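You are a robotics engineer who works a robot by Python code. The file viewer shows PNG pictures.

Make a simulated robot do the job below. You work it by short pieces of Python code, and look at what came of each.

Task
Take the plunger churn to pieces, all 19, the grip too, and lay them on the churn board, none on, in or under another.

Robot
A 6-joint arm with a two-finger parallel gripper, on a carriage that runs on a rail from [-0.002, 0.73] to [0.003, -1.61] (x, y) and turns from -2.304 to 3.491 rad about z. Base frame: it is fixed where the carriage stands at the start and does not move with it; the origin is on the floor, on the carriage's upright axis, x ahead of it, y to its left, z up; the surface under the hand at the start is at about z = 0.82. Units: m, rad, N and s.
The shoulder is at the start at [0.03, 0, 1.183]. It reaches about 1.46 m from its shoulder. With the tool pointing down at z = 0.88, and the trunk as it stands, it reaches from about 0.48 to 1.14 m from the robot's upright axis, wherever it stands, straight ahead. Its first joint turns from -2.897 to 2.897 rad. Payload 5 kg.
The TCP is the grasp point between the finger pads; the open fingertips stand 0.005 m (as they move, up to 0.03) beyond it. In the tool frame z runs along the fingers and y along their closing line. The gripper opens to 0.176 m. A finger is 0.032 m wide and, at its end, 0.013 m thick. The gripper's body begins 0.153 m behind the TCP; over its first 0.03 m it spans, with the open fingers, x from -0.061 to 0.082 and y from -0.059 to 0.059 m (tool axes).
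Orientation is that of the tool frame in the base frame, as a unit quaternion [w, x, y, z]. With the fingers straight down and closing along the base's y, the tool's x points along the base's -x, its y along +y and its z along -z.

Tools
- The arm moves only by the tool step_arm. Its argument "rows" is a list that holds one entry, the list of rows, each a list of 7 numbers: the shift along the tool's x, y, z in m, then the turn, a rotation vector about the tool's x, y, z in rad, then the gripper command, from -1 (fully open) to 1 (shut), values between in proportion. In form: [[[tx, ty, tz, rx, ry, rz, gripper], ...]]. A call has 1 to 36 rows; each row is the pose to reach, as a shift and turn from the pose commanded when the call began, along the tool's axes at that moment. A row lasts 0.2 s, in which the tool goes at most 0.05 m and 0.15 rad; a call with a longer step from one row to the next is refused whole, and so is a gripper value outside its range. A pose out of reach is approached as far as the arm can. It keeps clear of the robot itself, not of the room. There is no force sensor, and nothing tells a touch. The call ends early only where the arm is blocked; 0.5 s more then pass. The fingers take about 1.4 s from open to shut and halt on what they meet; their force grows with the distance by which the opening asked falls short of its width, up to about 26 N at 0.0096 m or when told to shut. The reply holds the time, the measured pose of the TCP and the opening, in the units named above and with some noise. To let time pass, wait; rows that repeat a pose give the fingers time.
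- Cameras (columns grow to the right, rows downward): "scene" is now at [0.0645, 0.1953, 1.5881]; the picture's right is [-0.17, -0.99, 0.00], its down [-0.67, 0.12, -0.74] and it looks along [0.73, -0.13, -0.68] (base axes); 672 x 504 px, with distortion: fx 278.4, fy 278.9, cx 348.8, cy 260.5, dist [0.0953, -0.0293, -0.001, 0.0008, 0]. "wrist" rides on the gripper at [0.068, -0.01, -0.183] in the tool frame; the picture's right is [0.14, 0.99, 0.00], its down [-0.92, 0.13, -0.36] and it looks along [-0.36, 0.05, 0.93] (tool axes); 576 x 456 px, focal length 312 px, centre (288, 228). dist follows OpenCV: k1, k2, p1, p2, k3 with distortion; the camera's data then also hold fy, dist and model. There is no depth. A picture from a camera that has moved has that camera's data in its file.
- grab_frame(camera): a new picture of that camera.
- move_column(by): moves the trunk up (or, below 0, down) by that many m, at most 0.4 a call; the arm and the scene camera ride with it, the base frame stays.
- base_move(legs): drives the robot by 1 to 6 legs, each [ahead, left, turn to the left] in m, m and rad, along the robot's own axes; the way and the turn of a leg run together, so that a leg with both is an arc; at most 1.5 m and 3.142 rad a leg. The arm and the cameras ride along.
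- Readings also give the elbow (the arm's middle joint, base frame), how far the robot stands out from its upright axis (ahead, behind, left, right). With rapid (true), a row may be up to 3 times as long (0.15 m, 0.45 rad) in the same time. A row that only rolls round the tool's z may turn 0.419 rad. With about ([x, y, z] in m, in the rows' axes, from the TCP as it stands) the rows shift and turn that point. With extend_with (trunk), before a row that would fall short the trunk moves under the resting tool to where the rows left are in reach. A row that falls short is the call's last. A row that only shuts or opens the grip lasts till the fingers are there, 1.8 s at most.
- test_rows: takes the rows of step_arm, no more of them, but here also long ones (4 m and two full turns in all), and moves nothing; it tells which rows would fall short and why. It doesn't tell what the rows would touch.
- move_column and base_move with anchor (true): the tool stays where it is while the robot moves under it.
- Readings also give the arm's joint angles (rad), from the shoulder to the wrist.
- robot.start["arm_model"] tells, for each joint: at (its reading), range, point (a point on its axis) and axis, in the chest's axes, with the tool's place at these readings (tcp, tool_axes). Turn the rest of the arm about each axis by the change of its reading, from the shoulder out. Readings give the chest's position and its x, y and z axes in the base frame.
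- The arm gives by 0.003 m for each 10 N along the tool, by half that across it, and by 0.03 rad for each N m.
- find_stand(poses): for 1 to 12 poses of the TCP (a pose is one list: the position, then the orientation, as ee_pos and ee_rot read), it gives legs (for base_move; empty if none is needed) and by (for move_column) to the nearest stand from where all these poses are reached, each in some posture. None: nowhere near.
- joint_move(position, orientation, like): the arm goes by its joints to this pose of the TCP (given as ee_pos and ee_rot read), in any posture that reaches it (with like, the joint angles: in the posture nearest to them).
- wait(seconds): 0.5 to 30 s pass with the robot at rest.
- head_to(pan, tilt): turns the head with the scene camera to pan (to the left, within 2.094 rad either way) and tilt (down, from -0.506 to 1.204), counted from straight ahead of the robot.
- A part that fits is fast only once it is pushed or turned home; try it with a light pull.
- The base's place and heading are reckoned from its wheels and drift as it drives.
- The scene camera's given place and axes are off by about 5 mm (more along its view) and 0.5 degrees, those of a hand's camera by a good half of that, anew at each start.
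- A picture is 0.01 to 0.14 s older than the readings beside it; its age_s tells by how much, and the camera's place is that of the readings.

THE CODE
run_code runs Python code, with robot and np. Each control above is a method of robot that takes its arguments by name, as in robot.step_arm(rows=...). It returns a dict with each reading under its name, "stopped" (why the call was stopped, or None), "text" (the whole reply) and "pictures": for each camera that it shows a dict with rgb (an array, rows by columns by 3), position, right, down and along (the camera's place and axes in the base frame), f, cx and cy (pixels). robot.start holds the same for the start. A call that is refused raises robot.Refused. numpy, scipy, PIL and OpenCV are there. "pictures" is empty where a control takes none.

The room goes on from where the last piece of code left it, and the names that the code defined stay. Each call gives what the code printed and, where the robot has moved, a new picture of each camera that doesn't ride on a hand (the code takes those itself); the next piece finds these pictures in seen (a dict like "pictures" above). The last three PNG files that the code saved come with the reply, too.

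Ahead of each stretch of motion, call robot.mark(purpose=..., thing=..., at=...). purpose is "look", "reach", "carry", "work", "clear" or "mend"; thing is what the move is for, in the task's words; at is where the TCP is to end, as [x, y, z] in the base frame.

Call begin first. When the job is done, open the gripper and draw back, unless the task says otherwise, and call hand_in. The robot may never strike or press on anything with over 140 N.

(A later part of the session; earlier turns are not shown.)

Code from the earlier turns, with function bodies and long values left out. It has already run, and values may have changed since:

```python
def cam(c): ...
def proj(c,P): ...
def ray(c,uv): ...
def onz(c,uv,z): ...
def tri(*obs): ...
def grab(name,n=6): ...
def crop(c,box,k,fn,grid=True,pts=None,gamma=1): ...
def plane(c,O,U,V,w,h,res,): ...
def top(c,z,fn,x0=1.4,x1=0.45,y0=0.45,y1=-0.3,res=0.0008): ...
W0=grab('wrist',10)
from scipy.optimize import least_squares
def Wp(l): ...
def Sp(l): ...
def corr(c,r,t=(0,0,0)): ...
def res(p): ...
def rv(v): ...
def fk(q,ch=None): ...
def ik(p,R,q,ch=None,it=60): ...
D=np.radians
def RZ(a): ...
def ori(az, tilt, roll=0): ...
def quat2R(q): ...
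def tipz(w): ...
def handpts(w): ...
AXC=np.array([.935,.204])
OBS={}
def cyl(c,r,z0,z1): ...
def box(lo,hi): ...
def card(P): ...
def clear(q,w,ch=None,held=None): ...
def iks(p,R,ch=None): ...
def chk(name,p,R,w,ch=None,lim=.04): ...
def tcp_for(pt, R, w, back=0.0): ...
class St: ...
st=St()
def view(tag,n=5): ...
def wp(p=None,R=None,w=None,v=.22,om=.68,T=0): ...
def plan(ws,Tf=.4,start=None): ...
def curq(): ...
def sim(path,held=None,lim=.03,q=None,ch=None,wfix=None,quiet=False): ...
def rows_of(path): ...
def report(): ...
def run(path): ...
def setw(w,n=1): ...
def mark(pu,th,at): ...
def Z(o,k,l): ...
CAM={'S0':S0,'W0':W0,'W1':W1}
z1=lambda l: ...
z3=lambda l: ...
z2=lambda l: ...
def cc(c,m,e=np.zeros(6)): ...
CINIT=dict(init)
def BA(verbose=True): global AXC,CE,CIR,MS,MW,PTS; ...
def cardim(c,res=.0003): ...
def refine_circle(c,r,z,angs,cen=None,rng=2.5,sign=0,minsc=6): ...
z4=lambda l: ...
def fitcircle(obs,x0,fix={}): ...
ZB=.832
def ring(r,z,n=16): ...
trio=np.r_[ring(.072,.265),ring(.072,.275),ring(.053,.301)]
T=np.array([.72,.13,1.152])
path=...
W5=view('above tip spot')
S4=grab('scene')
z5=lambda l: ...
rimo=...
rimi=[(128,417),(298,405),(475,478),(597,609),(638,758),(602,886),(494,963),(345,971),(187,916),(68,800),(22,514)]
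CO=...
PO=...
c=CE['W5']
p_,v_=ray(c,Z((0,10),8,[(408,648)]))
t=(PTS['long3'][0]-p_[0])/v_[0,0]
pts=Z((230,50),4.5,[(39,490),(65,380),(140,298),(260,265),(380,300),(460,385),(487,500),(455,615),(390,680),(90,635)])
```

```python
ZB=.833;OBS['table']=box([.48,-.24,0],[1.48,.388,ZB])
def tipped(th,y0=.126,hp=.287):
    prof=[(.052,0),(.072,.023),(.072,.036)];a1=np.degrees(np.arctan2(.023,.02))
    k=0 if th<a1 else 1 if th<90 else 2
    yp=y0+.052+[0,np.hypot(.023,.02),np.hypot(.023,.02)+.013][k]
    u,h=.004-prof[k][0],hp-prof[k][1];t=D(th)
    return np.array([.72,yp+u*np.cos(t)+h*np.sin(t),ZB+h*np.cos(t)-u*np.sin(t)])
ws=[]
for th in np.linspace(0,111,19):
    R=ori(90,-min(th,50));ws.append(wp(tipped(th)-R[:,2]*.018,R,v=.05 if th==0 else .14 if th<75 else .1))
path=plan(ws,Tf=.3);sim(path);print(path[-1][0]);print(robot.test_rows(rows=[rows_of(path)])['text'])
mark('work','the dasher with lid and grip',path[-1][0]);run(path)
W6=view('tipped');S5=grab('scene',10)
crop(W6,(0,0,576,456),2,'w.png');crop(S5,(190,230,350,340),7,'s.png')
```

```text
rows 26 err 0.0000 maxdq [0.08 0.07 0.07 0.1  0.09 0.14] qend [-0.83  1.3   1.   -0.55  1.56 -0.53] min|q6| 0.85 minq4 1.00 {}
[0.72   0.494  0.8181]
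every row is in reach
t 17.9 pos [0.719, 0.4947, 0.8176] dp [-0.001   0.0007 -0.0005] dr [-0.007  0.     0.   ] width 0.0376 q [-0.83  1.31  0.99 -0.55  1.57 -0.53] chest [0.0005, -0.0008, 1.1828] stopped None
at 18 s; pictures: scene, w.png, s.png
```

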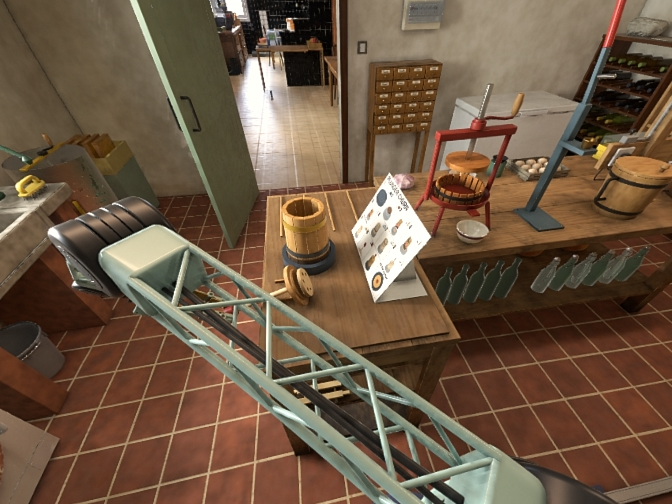

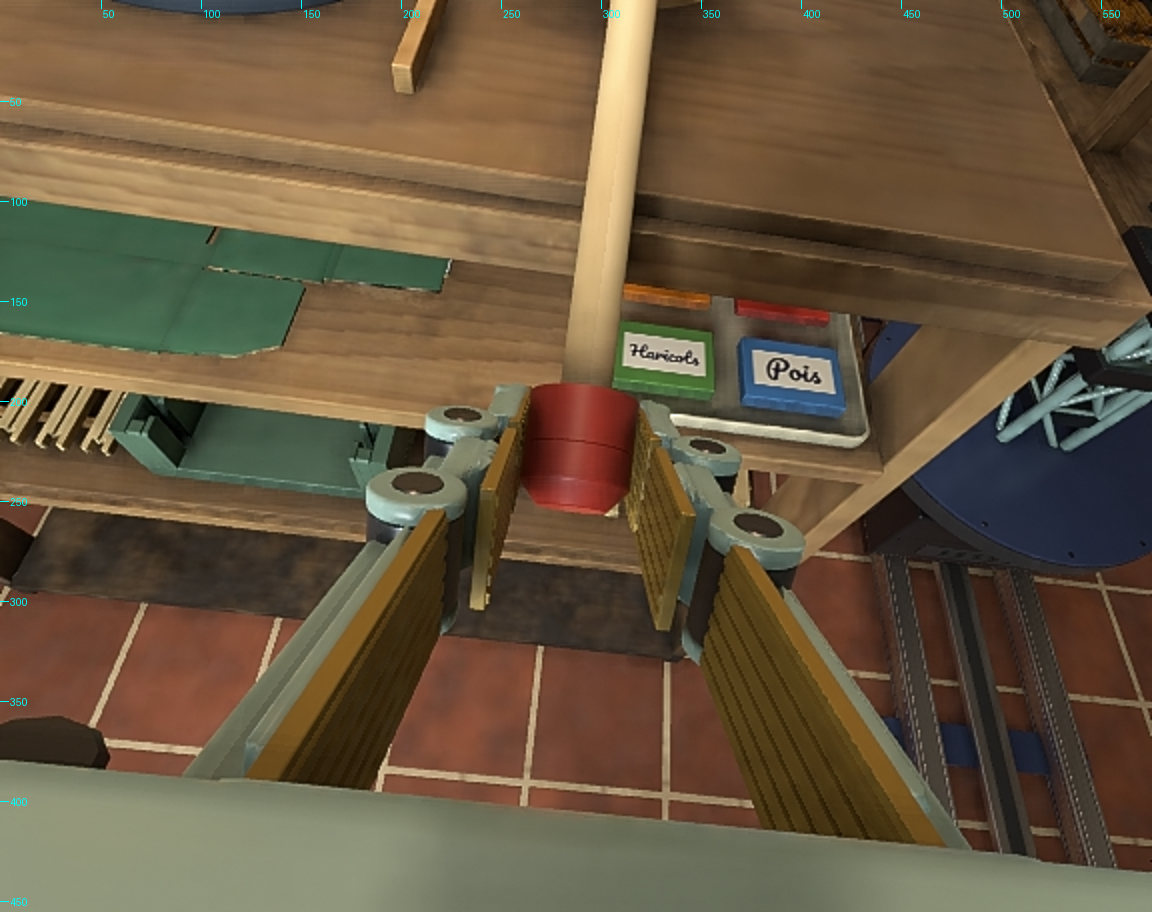

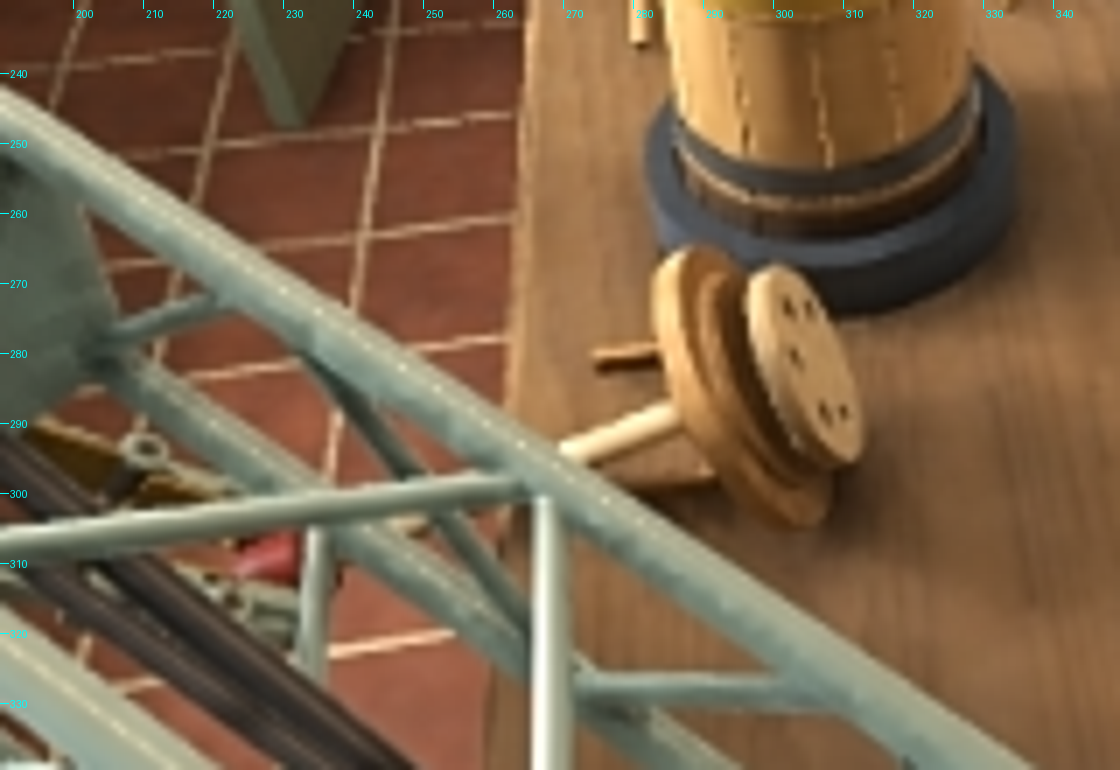

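```python
def circ3(c,n,r,m=48):
    n=np.array(n,float);n/=np.linalg.norm(n);a=np.cross(n,[1,0,0] if abs(n[0])<.9 else [0,1,0]);a/=np.linalg.norm(a);b=np.cross(n,a);t=np.linspace(0,2*np.pi,m,endpoint=False)
    return np.array(c)+r*(np.cos(t)[:,None]*a+np.sin(t)[:,None]*b)
S5c=cc(S5,MS)
n=np.array([0,np.sin(D(111)),np.cos(D(111))]);hinge=tipped(111);o=hinge-n*.287
pts=np.r_[circ3(o,n,.052),circ3(o+n*.036,n,.072)]
crop(S5,(265,255,325,315),18,'s.png',pts=proj(S5c,pts),gamma=.8)
W6c=cc(W6,MW)
crop(W6,(160,0,400,130),5,'w.png',pts=proj(W6c,np.r_[pts,circ3(o+n*.057,n,.024),[PTS['b2L'],PTS['b1L']]]),gamma=.7)
crop(W6,(230,160,350,280),8,'w2.png',gamma=.8)
```

```text
at 18 s; pictures: s.png, w.png, w2.png
```

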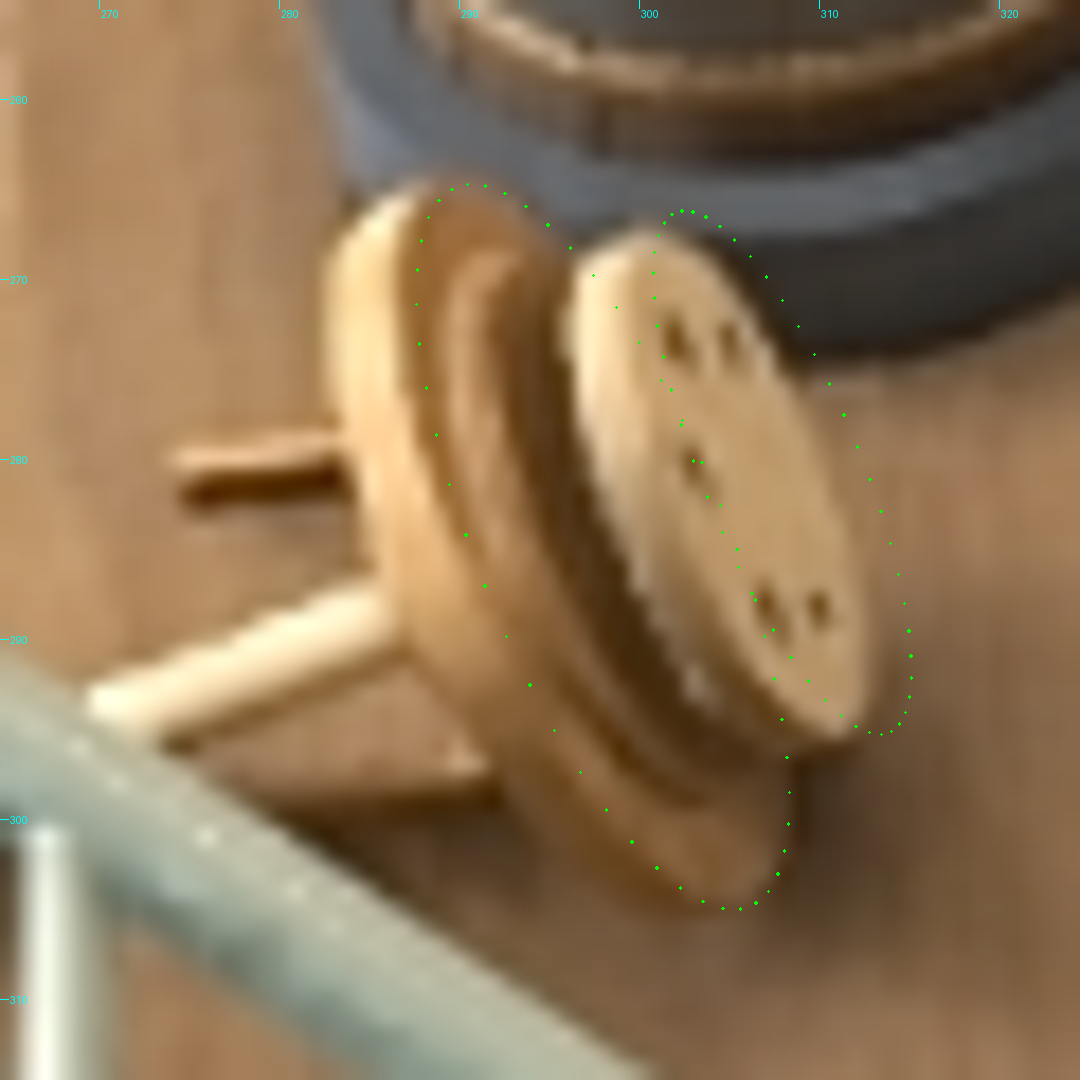

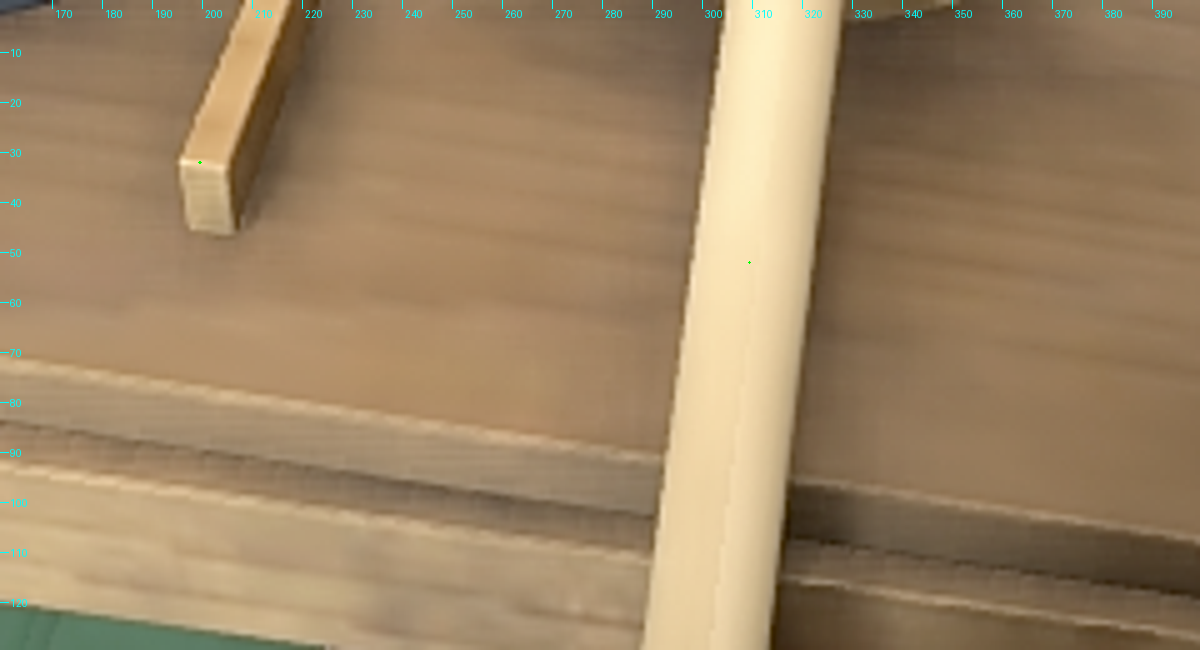

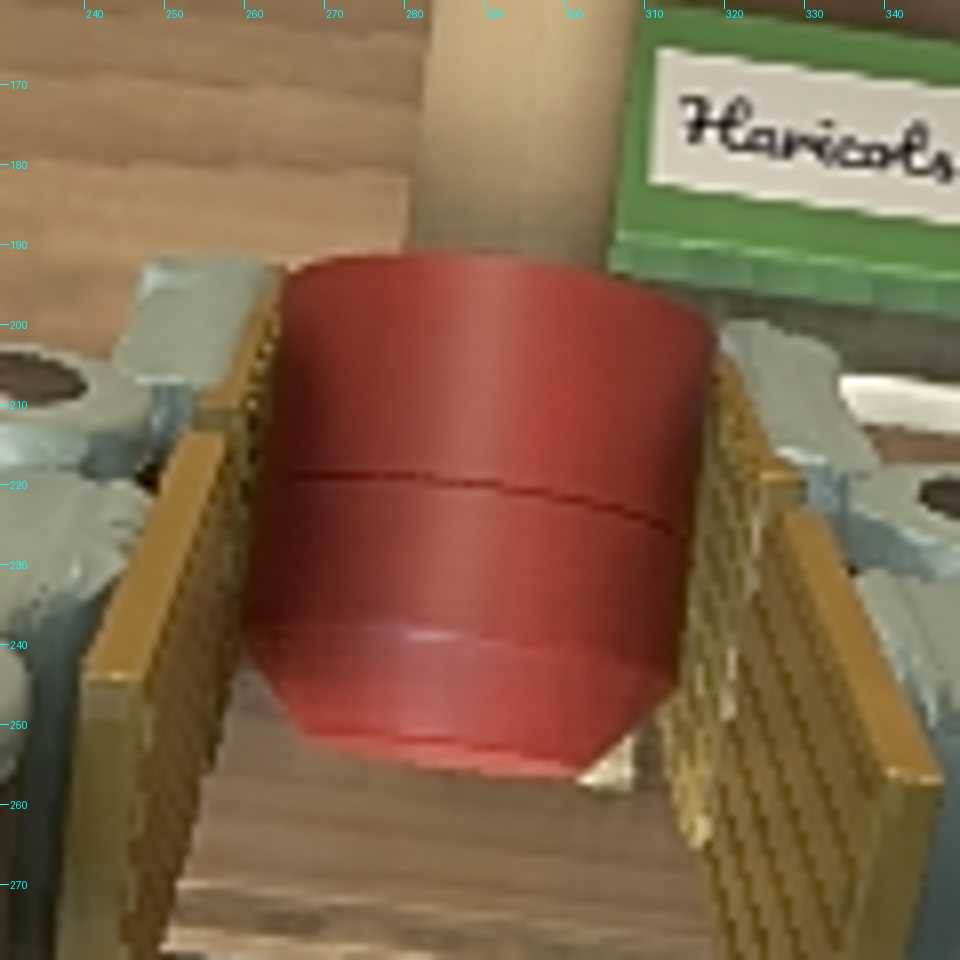

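```python
T=st.p+n*.026
mark('work','the grip',T);run(plan([wp(T,v=.03)],Tf=.3))
W7=view('pull1');S6=grab('scene',10)
crop(W7,(160,0,420,280),4,'w.png');crop(S6,(215,255,325,325),10,'s.png',gamma=.8)
```

```text
t 19.3 pos [0.7205, 0.5181, 0.8058] dp [ 0.0005 -0.0001 -0.003 ] dr [-0.004  0.001  0.003] width 0.0376 q [-0.84  1.35  0.91 -0.54  1.61 -0.55] chest [0.0006, -0.0007, 1.1828] stopped None
at 19 s; pictures: scene, w.png, s.png
```

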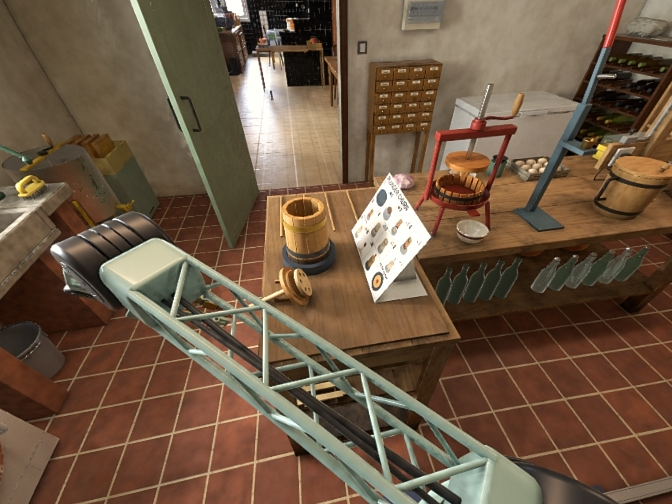

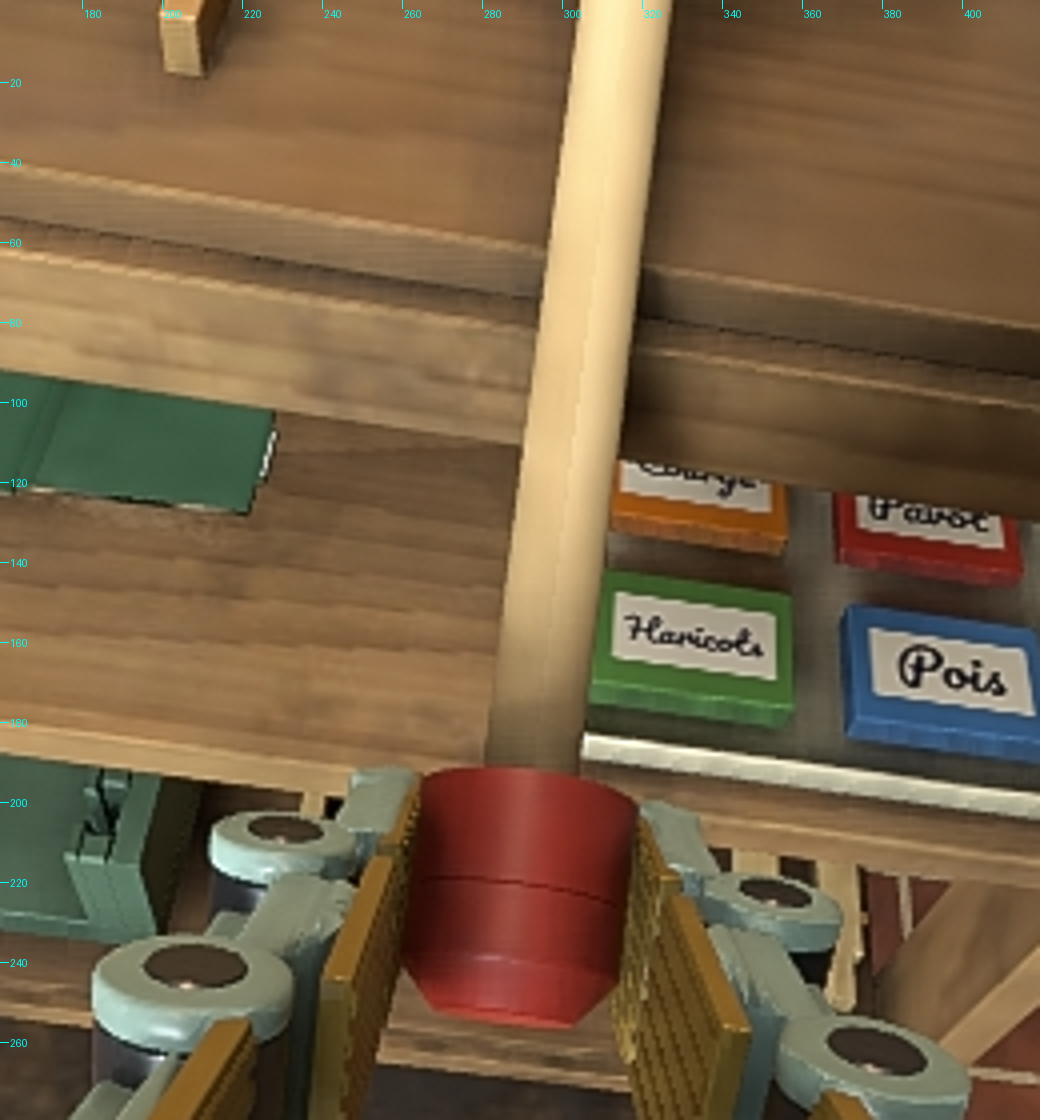

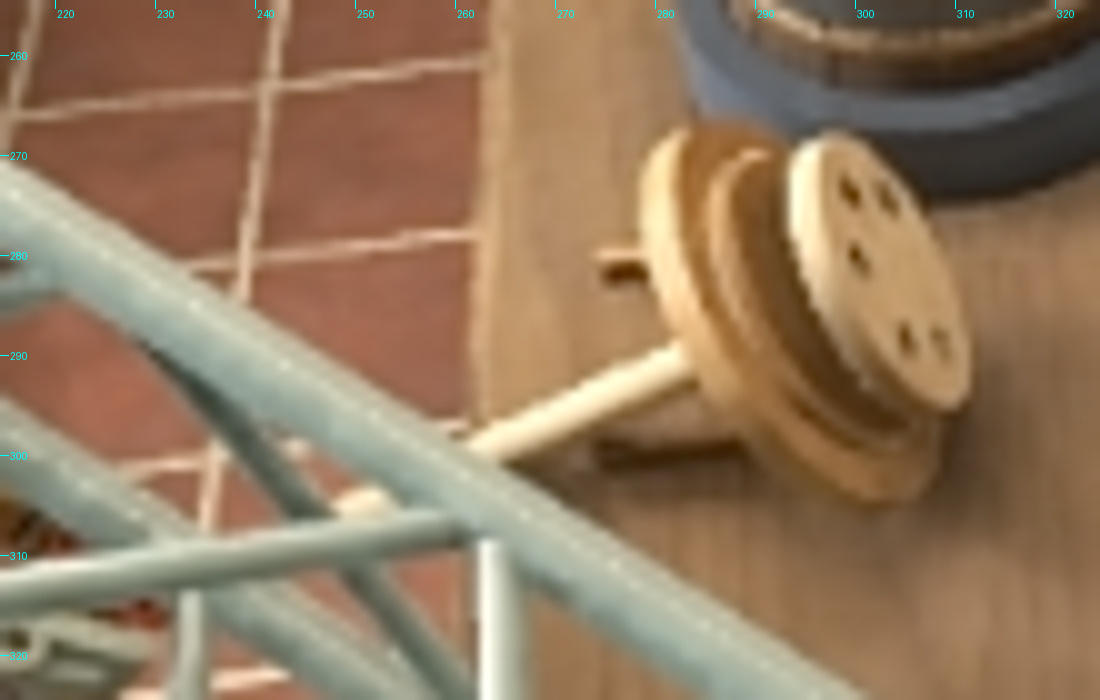

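```python
T=np.array([.72,.50,.95])
path=plan([wp(st.p+[0,.016,.002],v=.06),wp([.72,.535,.86],v=.15),wp(T)],Tf=.4);sim(path)
mark('carry','the grip',T);run(path)
W8=view('gripoff');S7=grab('scene',10)
crop(W8,(0,0,576,456),2,'w.png');crop(S7,(215,255,325,325),10,'s.png',gamma=.8)
```

```text
rows 8 err 0.0000 maxdq [0.01 0.06 0.06 0.01 0.02 0.01] qend [-0.83  1.16  1.03 -0.54  1.66 -0.58] min|q6| 1.61 minq4 0.86 {}
t 21.4 pos [0.7199, 0.5013, 0.949] dp [-0.0001  0.0013 -0.001 ] dr [0.002 0.004 0.001] width 0.0376 q [-0.83  1.16  1.02 -0.54  1.66 -0.59] chest [0.0007, -0.0007, 1.1828] stopped None
at 21 s; pictures: scene, w.png, s.png
```

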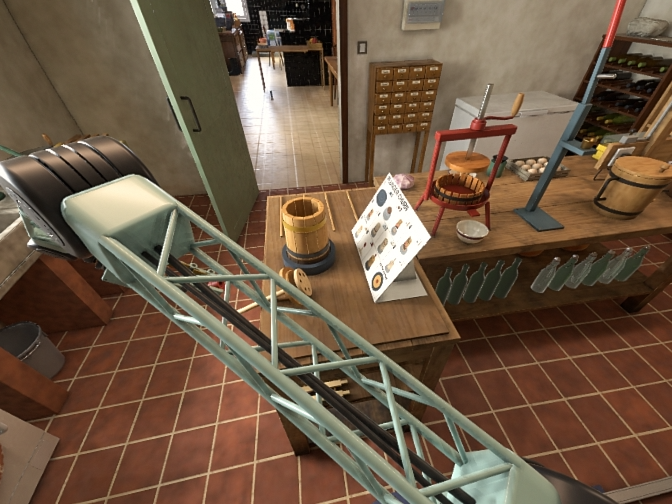

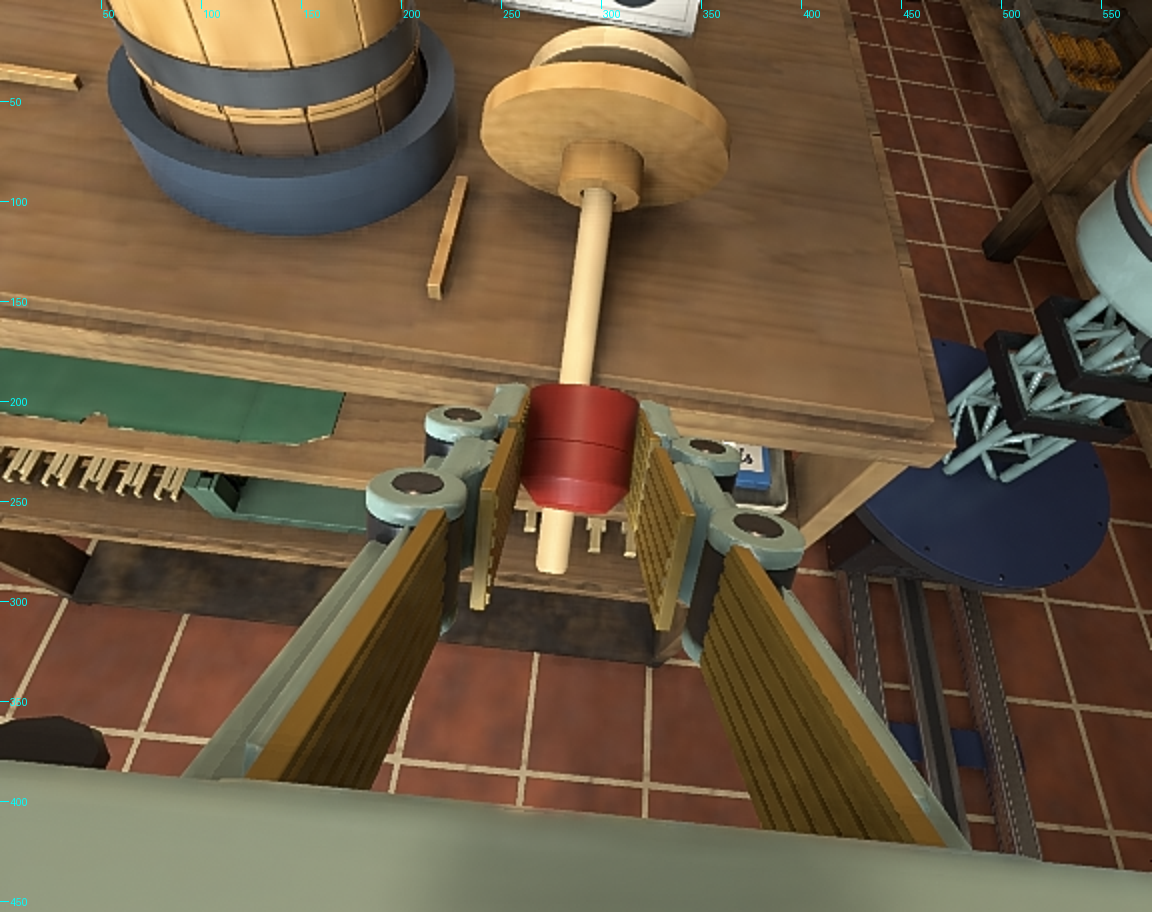

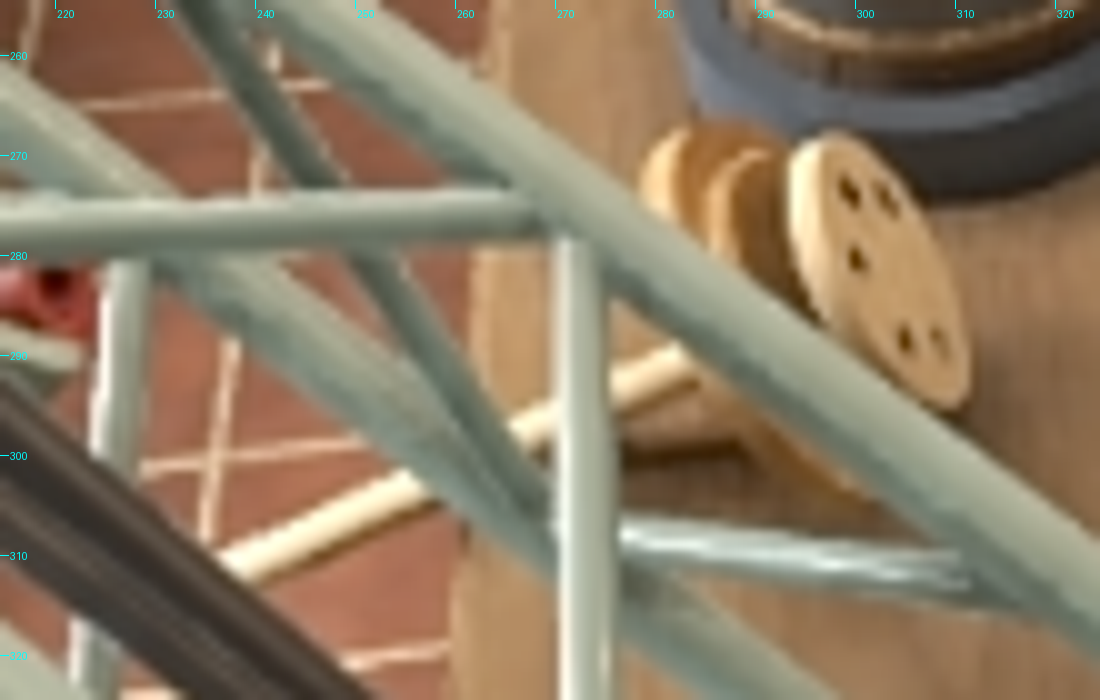

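```python
crop(W8,(0,0,250,160),5,'w.png',gamma=.8)
crop(W8,(220,0,480,300),4,'w2.png',gamma=.8)
def toolcam(c):
    # corrected wrist camera expressed in the tool frame
    return cc(dict(position=W0['R'].T@(np.array(W0['position'])-W0['p']),right=W0['R'].T@W0['right'],down=W0['R'].T@W0['down'],along=W0['R'].T@W0['along'],f=W0['f'],cx=288.,cy=228.,rgb=c['rgb']),MW)
tc=toolcam(W6);zz=lambda l:np.array(Z((230,160),8,l))
ob=[(0,.019,zz([(290,272),(350,256),(450,253),(560,264),(660,292),(712,325)])),(.0298,.019,zz([(260,625),(350,620),(450,632),(560,648),(660,680)])),(.0376,.012,zz([(310,735),(400,738),(500,748),(560,765)])),(.0376,.012,zz([(350,756),(450,772),(530,777)]))]
def r_(x):
    a=np.array([-np.sin(x[2]),0,-np.cos(x[2])]);o=[]
    for h,r,p in ob:
        C=proj(tc,circ3(np.array([x[0],0,x[1]])+a*h,a,r,720));o+=list(np.linalg.norm(p[:,None]-C,axis=2).min(1))
    return o
f=least_squares(r_,[.015,.027,1.06],x_scale=[.001,.001,.02]);print(f.x,np.degrees(f.x[2]),np.mean(f.fun))
```

```text
[0.0154 0.0208 1.0299] 59.0097814367622 0.19818043855923065
at 21 s; pictures: w.png, w2.png
```

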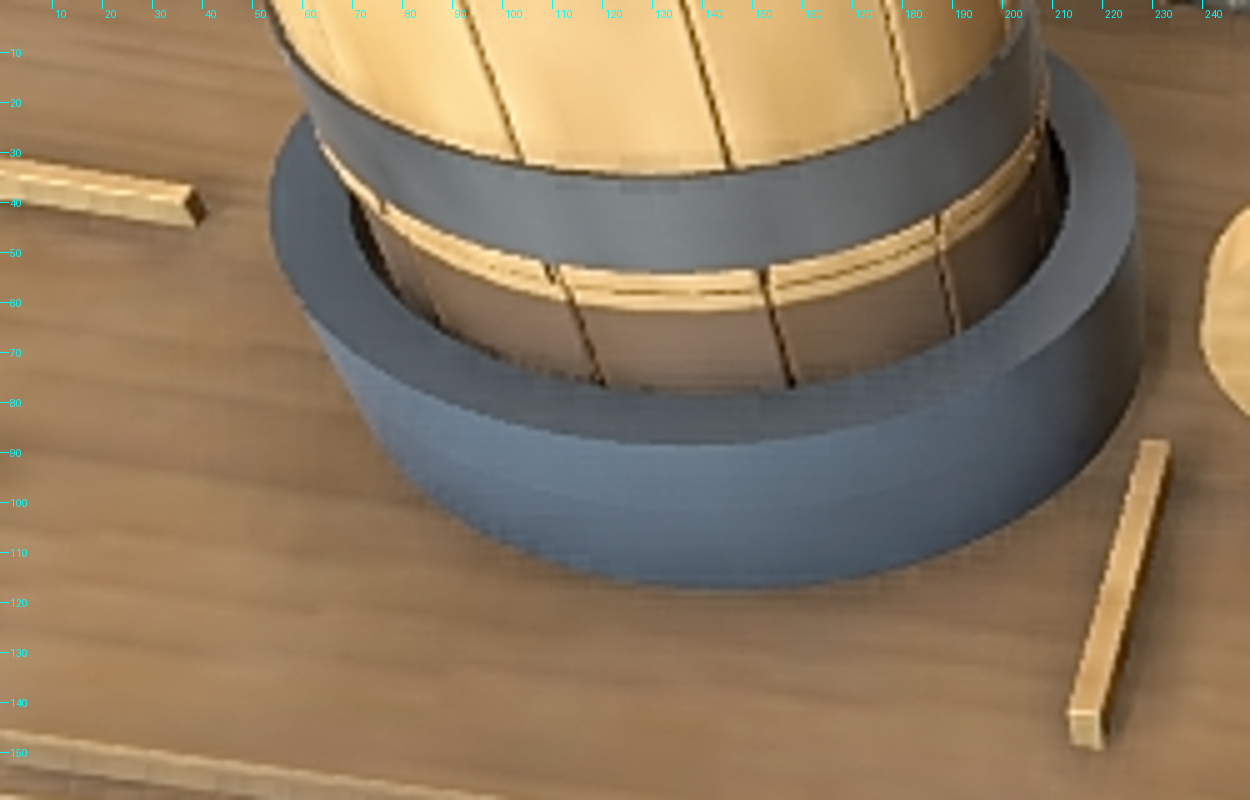

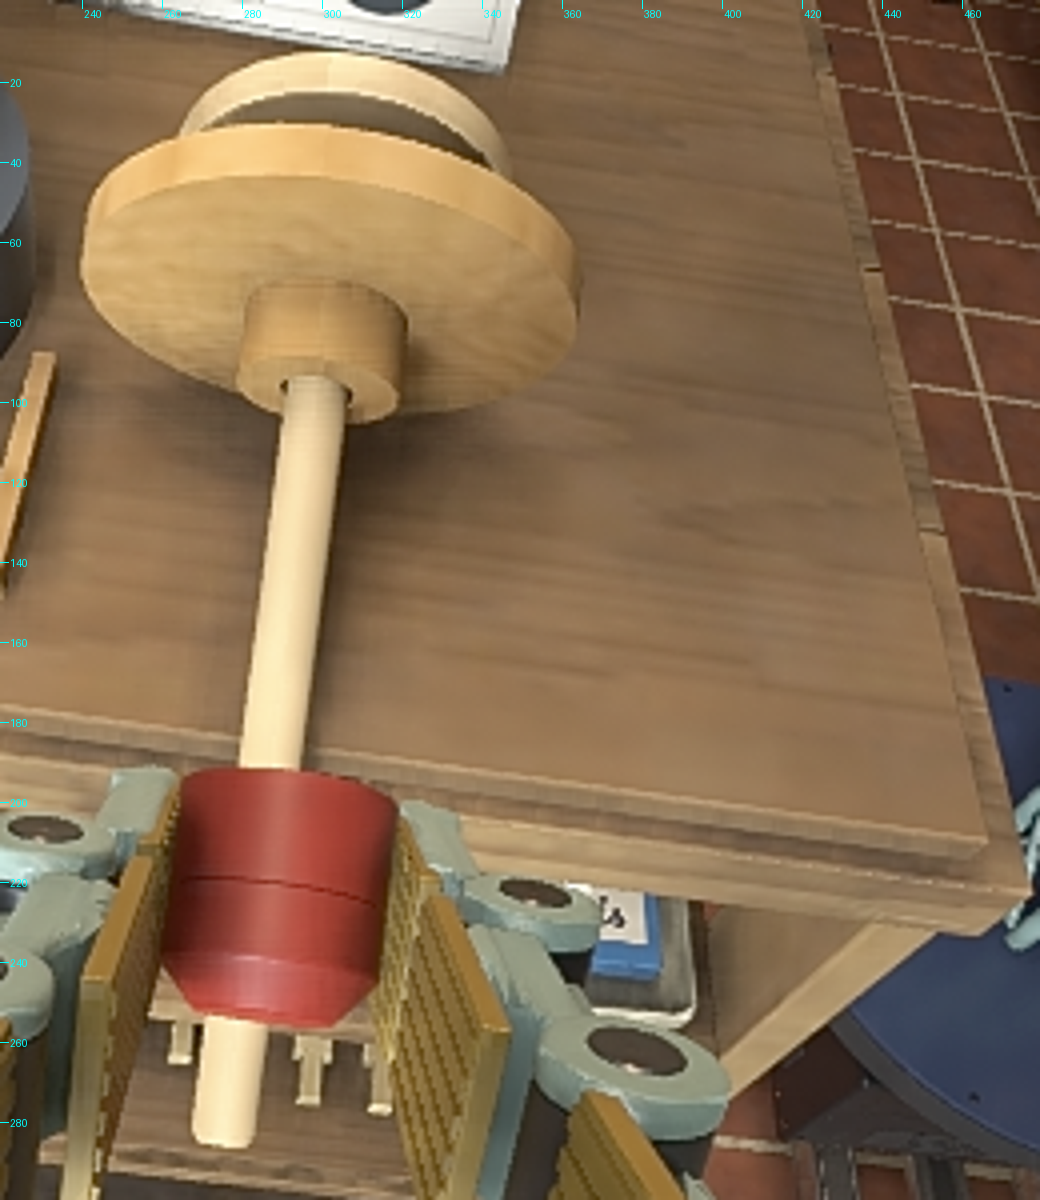

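```python
CAM['W8']=W8
z8=lambda l:Z((0,0),5,l)
CO+=[('hlt','W8',z8([(290,45),(350,100),(450,150),(560,173),(660,179),(780,166),(880,136),(970,88),(1020,40)])),
('hlb','W8',z8([(325,142),(400,207),(500,250),(600,269),(700,272),(800,260),(900,231),(980,186),(1030,130)])),
('footo','W8',z8([(305,115),(270,200),(300,290),(400,378),(520,425),(700,446),(860,427),(1000,372),(1100,290),(1136,195),(1110,110),(1060,60)])),
('footi','W8',z8([(350,210),(380,275),(450,335),(560,378),(700,395),(840,378),(960,330),(1040,260),(1069,180)])),
('footb','W8',z8([(400,470),(500,543),(600,575),(730,590),(860,575),(980,535),(1080,470),(1130,410)]))]
PO+=[('b2L','W8',z8([(1087,711)])[0]),('b2R','W8',z8([(1156,440)])[0]),('long1','W8',z8([(187,191)])[0]),('cardN','W8',Z((220,0),4,[(503,73)])[0]),
('NL','W8',Z((220,0),4,[(986,841)])[0]),('NL','S0',(257.5,362.5))]
BA()
c=CE['W8'];print('board corner',onz(c,Z((220,0),4,[(986,841),(10,706),(600,793)]),.833),'b2 foot',onz(c,z8([(1088,748)]),.833))
S4c=CE['S4'];crop(S4,(400,270,470,350),12,'s.png')
print(onz(S4c,[(447,333),(426.5,294.5),(374,302)],.833))
```

```text
rms 2.72 MS [ 0.001  -0.0065 -0.008   0.0016 -0.0032 -0.0013] MW [-0.0056 -0.0016 -0.001  -0.0011 -0.0036 -0.0064] axis [0.9261 0.2   ] tips {'W0': np.float64(0.0049), 'W1': np.float64(0.0284)} halfw 0.01571514252400111
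colb [0.0241 1.0788]
colt [0.0237 1.099 ]
footb [0.1045 0.8335]
footi [0.0872 0.8758]
footo [0.1048 0.8748]
gripb [0.0189 1.1456]
grips [0.0189 1.1754]
gript [0.012  1.1832]
hlb [0.0841 0.9027]
hlt [0.0816 0.9214]
hub [0.0779 1.016 ]
hut [0.0762 1.0352]
lid [0.0719 1.0778]
rimi [0.0594 1.0647]
rimo [0.072  1.0645]
FL [1.4776 0.3873 0.8194]
NL [0.5027 0.3775 0.8334]
b1L [0.719  0.3368 0.8419]
b1R [0.72   0.2366 0.8429]
b2L [0.8091 0.3363 0.8442]
b2R [0.8097 0.2366 0.8435]
cardN [ 0.6496 -0.0009  0.8354]
cardcorner [1.0676 0.0004 0.8383]
l3far [1.4486 0.0753 0.8245]
long1 [1.0027 0.2862 0.9071]
long3 [1.0816 0.0774 0.8423]
board corner [[0.5025 0.3772 0.833 ]
 [0.7959 0.3767 0.833 ]
 [0.6215 0.379  0.833 ]] b2 foot [0.8092 0.3375 0.833 ]
[[ 0.4947 -0.1931  0.833 ]
 [ 0.6517 -0.1915  0.833 ]
 [ 0.6518 -0.0018  0.833 ]]
at 21 s; pictures: s.png
```

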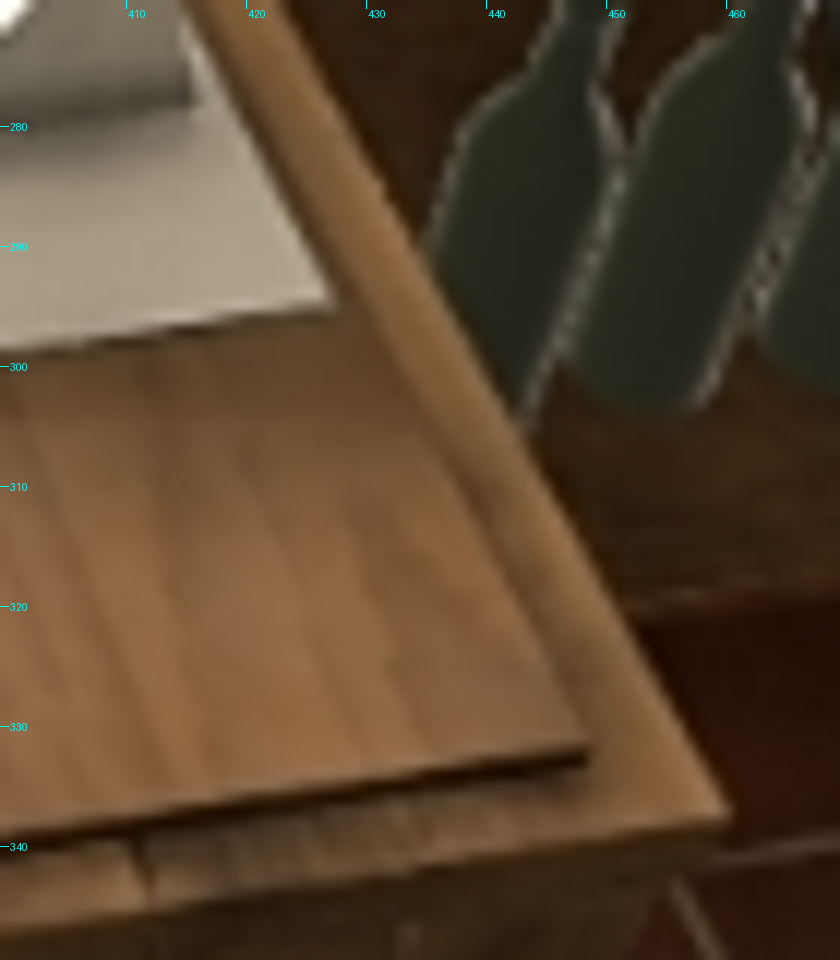

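```python
PO=[o for o in PO if not(o[0]=='long1' and o[1]=='W8')];BA(False)
def card(P):
    n=np.array([.27,.15]);n=n/np.linalg.norm(n)
    d=np.stack([.648-P[:,0],P[:,0]-1.072,(P[:,1]-.002)*n[0]+(P[:,2]-.833)*n[1],P[:,2]-1.105,-.195-P[:,1]],1)
    return np.linalg.norm(np.maximum(d,0),axis=1)+np.minimum(d.max(1),0)
OBS['card']=card;OBS['wheel']=box([.645,.19,.83],[.795,.32,.975]);OBS['shaft']=box([.71,.3,.78],[.73,.51,.88])
Rg=ori(65,66);gb=np.array([.0154,0,.0208])
Pg=np.array([.555,-.155,ZB+.019*np.sin(D(7))+.003])-Rg@gb
path=plan([wp([.60,.27,1.0],ori(85,-15)),wp([.555,.0,.96],ori(72,35)),wp(Pg+[0,0,.04],Rg),wp(Pg,v=.06)],Tf=.5)
s=sim(path);print(robot.test_rows(rows=[rows_of(path)])['text'],Pg)
```

```text
rms 0.8 MS [ 0.0016 -0.0061 -0.0075  0.002  -0.0038 -0.0014] MW [-0.0054 -0.0017 -0.001  -0.0011 -0.0037 -0.0064] axis [0.9261 0.2   ] tips {'W0': np.float64(0.0049), 'W1': np.float64(0.0283)} halfw 0.015716396908088414
rows 23 err 0.0681 maxdq [0.16 0.1  0.18 0.52 0.16 0.61] qend [ 0.85  1.05  2.18  1.2   1.12 -3.  ] min|q6| 0.29 minq4 1.02 {'table:fing': (0.001, 22), 'wheel:fing': (0.007, 5)}
would fall short: row 15, 16, 17, 18, 19, 20, 21, 22, 23 (row 15: joint 6 at its end (1 is at the shoulder); short by 0.011 m and 0.035 rad; another posture of the arm reaches the last pose; with extend_with the robot looks for a place from which the rows are in reach) [ 0.5496 -0.1665  0.8608]
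at 21 s; pictures: scene
```

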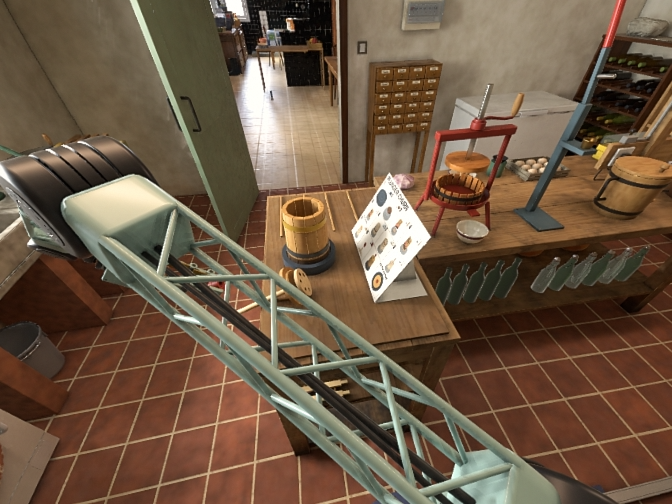

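```python
for az,t in((65,66),(90,66),(90,55),(105,60),(120,55),(-90,55),(-110,55),(180,55)):
    R=ori(az,t);chk(str((az,t)),np.array([.555,-.155,ZB+.005])-R@gb,R,.04)
```

```text
(65, 66) [[0.85, 1.05, 2.18, -1.94, -1.12, -0.09]] {'table:fing': 0.001}
(90, 66) [[0.73, 1.07, 1.92, -2.34, -1.25, 0.11]] {'table:fing': 0.001}
(90, 55) [[0.69, 0.97, 2.01, -2.34, -1.07, 0.14], [0.69, 0.97, 2.01, 0.8, 1.07, -3.0]] {'table:fing': -0.001}
(105, 60) [[0.63, 1.04, 1.84, -2.54, -1.25, 0.17], [0.63, 1.04, 1.84, 0.61, 1.25, -2.97]] {'card:fing': 0.032, 'table:fing': 0.0}
(120, 55) [[0.54, 1.02, 1.78, -2.71, -1.26, 0.17], [0.54, 1.02, 1.78, 0.43, 1.26, -2.97]] {'card:fing': 0.011, 'card:body': 0.016, 'table:fing': -0.001}
(-90, 55) [[-0.24, 0.95, 2.32, -1.42, 0.94, -2.99], [-0.24, 0.95, 2.32, 1.72, -0.94, 0.15]] {'table:fing': -0.001}
(-110, 55) [[-0.18, 0.96, 2.12, 2.13, -0.99, -0.06]] {'card:fing': 0.003, 'card:body': 0.008, 'table:fing': -0.001, 'wheel:arm': 0.038}
(180, 55) UNREACHABLE
at 21 s; pictures: none, as the robot has not moved
```

```python
def lowest(R,w,extra=None):
    H,nf=handpts(w);return (H@R.T)[:,2].min()
for az,t in((100,50),(105,50),(110,48),(100,46)):
    Rg=ori(az,t);Pg=np.array([.55,-.155,0])-Rg@gb;Pg[2]=ZB+.0015-lowest(Rg,.04)
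    path=plan([wp([.585,.29,1.02],ori(92,-18)),wp([.55,.0,.96],ori(az,25)),wp(Pg+[0,0,.04],Rg),wp(Pg,v=.06)],Tf=.5)
    s=sim(path);print(az,t,'q7min',s['qs'][:,5].min().round(3),'rim gap',(Pg+Rg@gb)[2]-.019*np.sin(D(59-t))-ZB)
```

```text
rows 23 err 0.0000 maxdq [0.14 0.1  0.18 0.27 0.15 0.42] qend [ 0.63  0.94  1.98  0.66  1.04 -2.96] min|q6| 0.40 minq4 1.02 {'card:body': (0.014, 14), 'table:fing': (0.004, 22), 'wheel:fing': (0.022, 5)}
100 50 q7min -2.964 rim gap 0.004657047388563984
rows 23 err 0.0000 maxdq [0.14 0.1  0.18 0.26 0.15 0.4 ] qend [ 0.61  0.95  1.94  0.6   1.07 -2.96] min|q6| 0.41 minq4 1.02 {'card:fing': (0.028, 16), 'card:body': (0.002, 14), 'card:arm': (0.025, 15), 'table:fing': (0.004, 22), 'wheel:fing': (0.022, 5)}
105 50 q7min -2.959 rim gap 0.004657047388563984
rows 23 err 0.0000 maxdq [0.14 0.1  0.18 0.24 0.15 0.4 ] qend [ 0.57  0.94  1.93  0.54  1.07 -2.95] min|q6| 0.43 minq4 1.02 {'card:fing': (0.022, 16), 'card:body': (-0.006, 14), 'card:arm': (0.017, 15), 'table:fing': (0.004, 22), 'wheel:fing': (0.022, 5)}
110 48 q7min -2.954 rim gap 0.004222548609645216
rows 23 err 0.0000 maxdq [0.14 0.1  0.18 0.27 0.15 0.42] qend [ 0.61  0.91  2.01  0.66  0.97 -2.95] min|q6| 0.40 minq4 1.02 {'card:body': (0.014, 14), 'table:fing': (0.005, 22), 'wheel:fing': (0.022, 5)}
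100 46 q7min -2.953 rim gap 0.0037847328246218837
at 21 s; pictures: none, as the robot has not moved
```

```python
Rg=ori(98,48);Pg=np.array([.55,-.155,0])-Rg@gb;Pg[2]=ZB+.001-lowest(Rg,.04)
path=plan([wp([.58,.29,1.03],ori(90,-18)),wp([.545,.0,.96],ori(90,25)),wp(Pg+[0,0,.04],Rg),wp(Pg,v=.06)],Tf=.5)
s=sim(path,wfix=.038);t=robot.test_rows(rows=[rows_of(path)])['text'];print(t)
if 'every row' in t:
    mark('carry','the grip',Pg)
    if run(path):
        mark('clear','the grip',Pg);setw(.06)
W9=view('grip placed');S8=grab('scene')
crop(W9,(0,0,576,456),2,'w.png')
```

```text
rows 23 err 0.0000 maxdq [0.15 0.1  0.18 0.33 0.15 0.46] qend [ 0.63  0.92  2.01  0.69  0.99 -2.96] min|q6| 0.36 minq4 1.02 {'table:fing': (0.001, 22), 'wheel:fing': (0.017, 5)}
every row is in reach
t 26.6 pos [0.5494, -0.1603, 0.8655] dp [-0.0013 -0.0002 -0.0002] dr [-0.004  0.002  0.004] width 0.0376 q [ 0.63  0.92  2.01  0.69  0.99 -2.96] chest [0.0006, -0.0009, 1.1828] stopped None
t 27.1 pos [0.5494, -0.1602, 0.8655] dp [-0.0013 -0.0001 -0.0002] dr [-0.004  0.002  0.004] width 0.0595 q [ 0.63  0.92  2.01  0.69  0.99 -2.96] chest [0.0006, -0.0008, 1.1828] stopped None
at 27 s; pictures: scene, w.png
```

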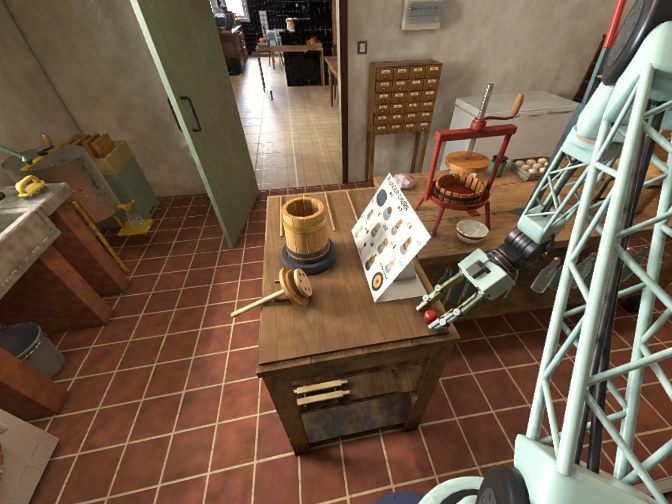

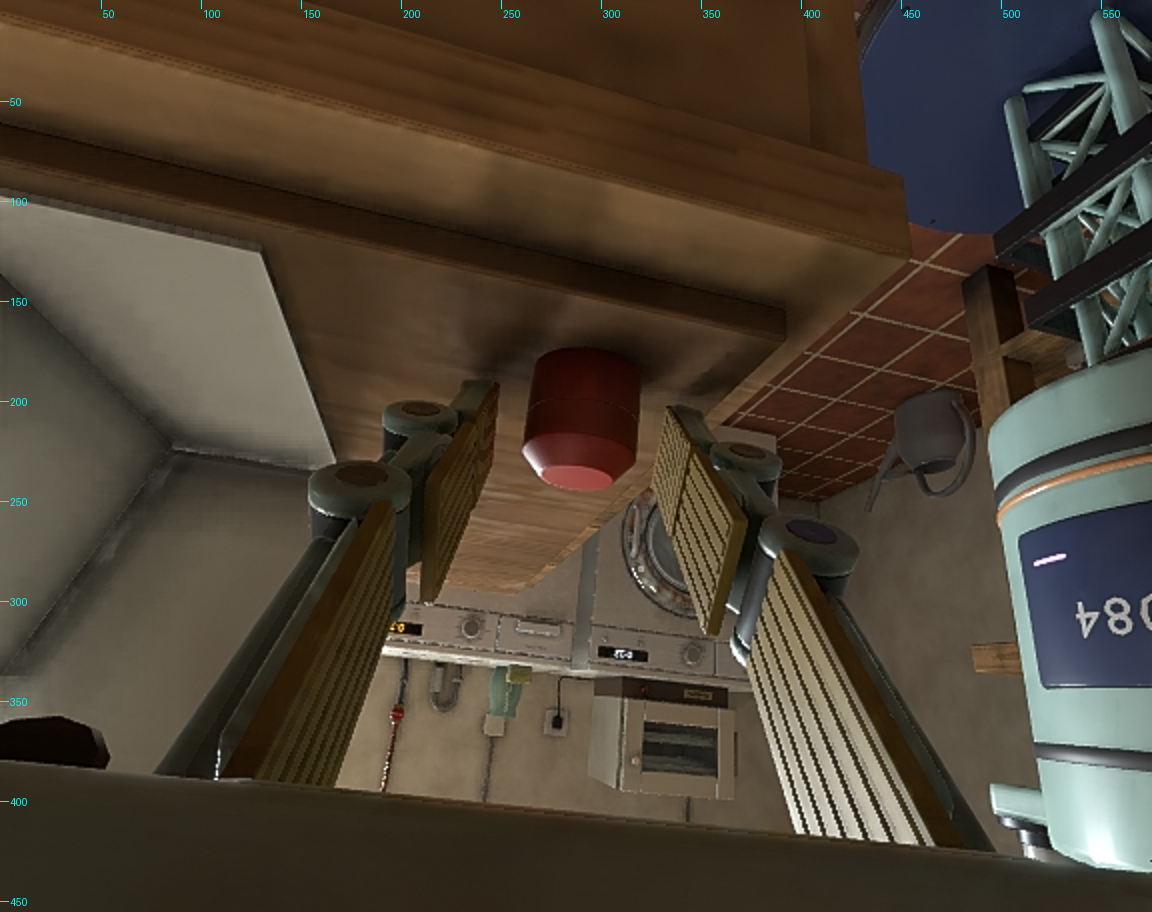

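```python
crop(S8,(222,258,322,328),11,'s.png',gamma=.8)
crop(W9,(240,140,410,260),6,'w.png',gamma=.6)
```

```text
at 27 s; pictures: s.png, w.png
```

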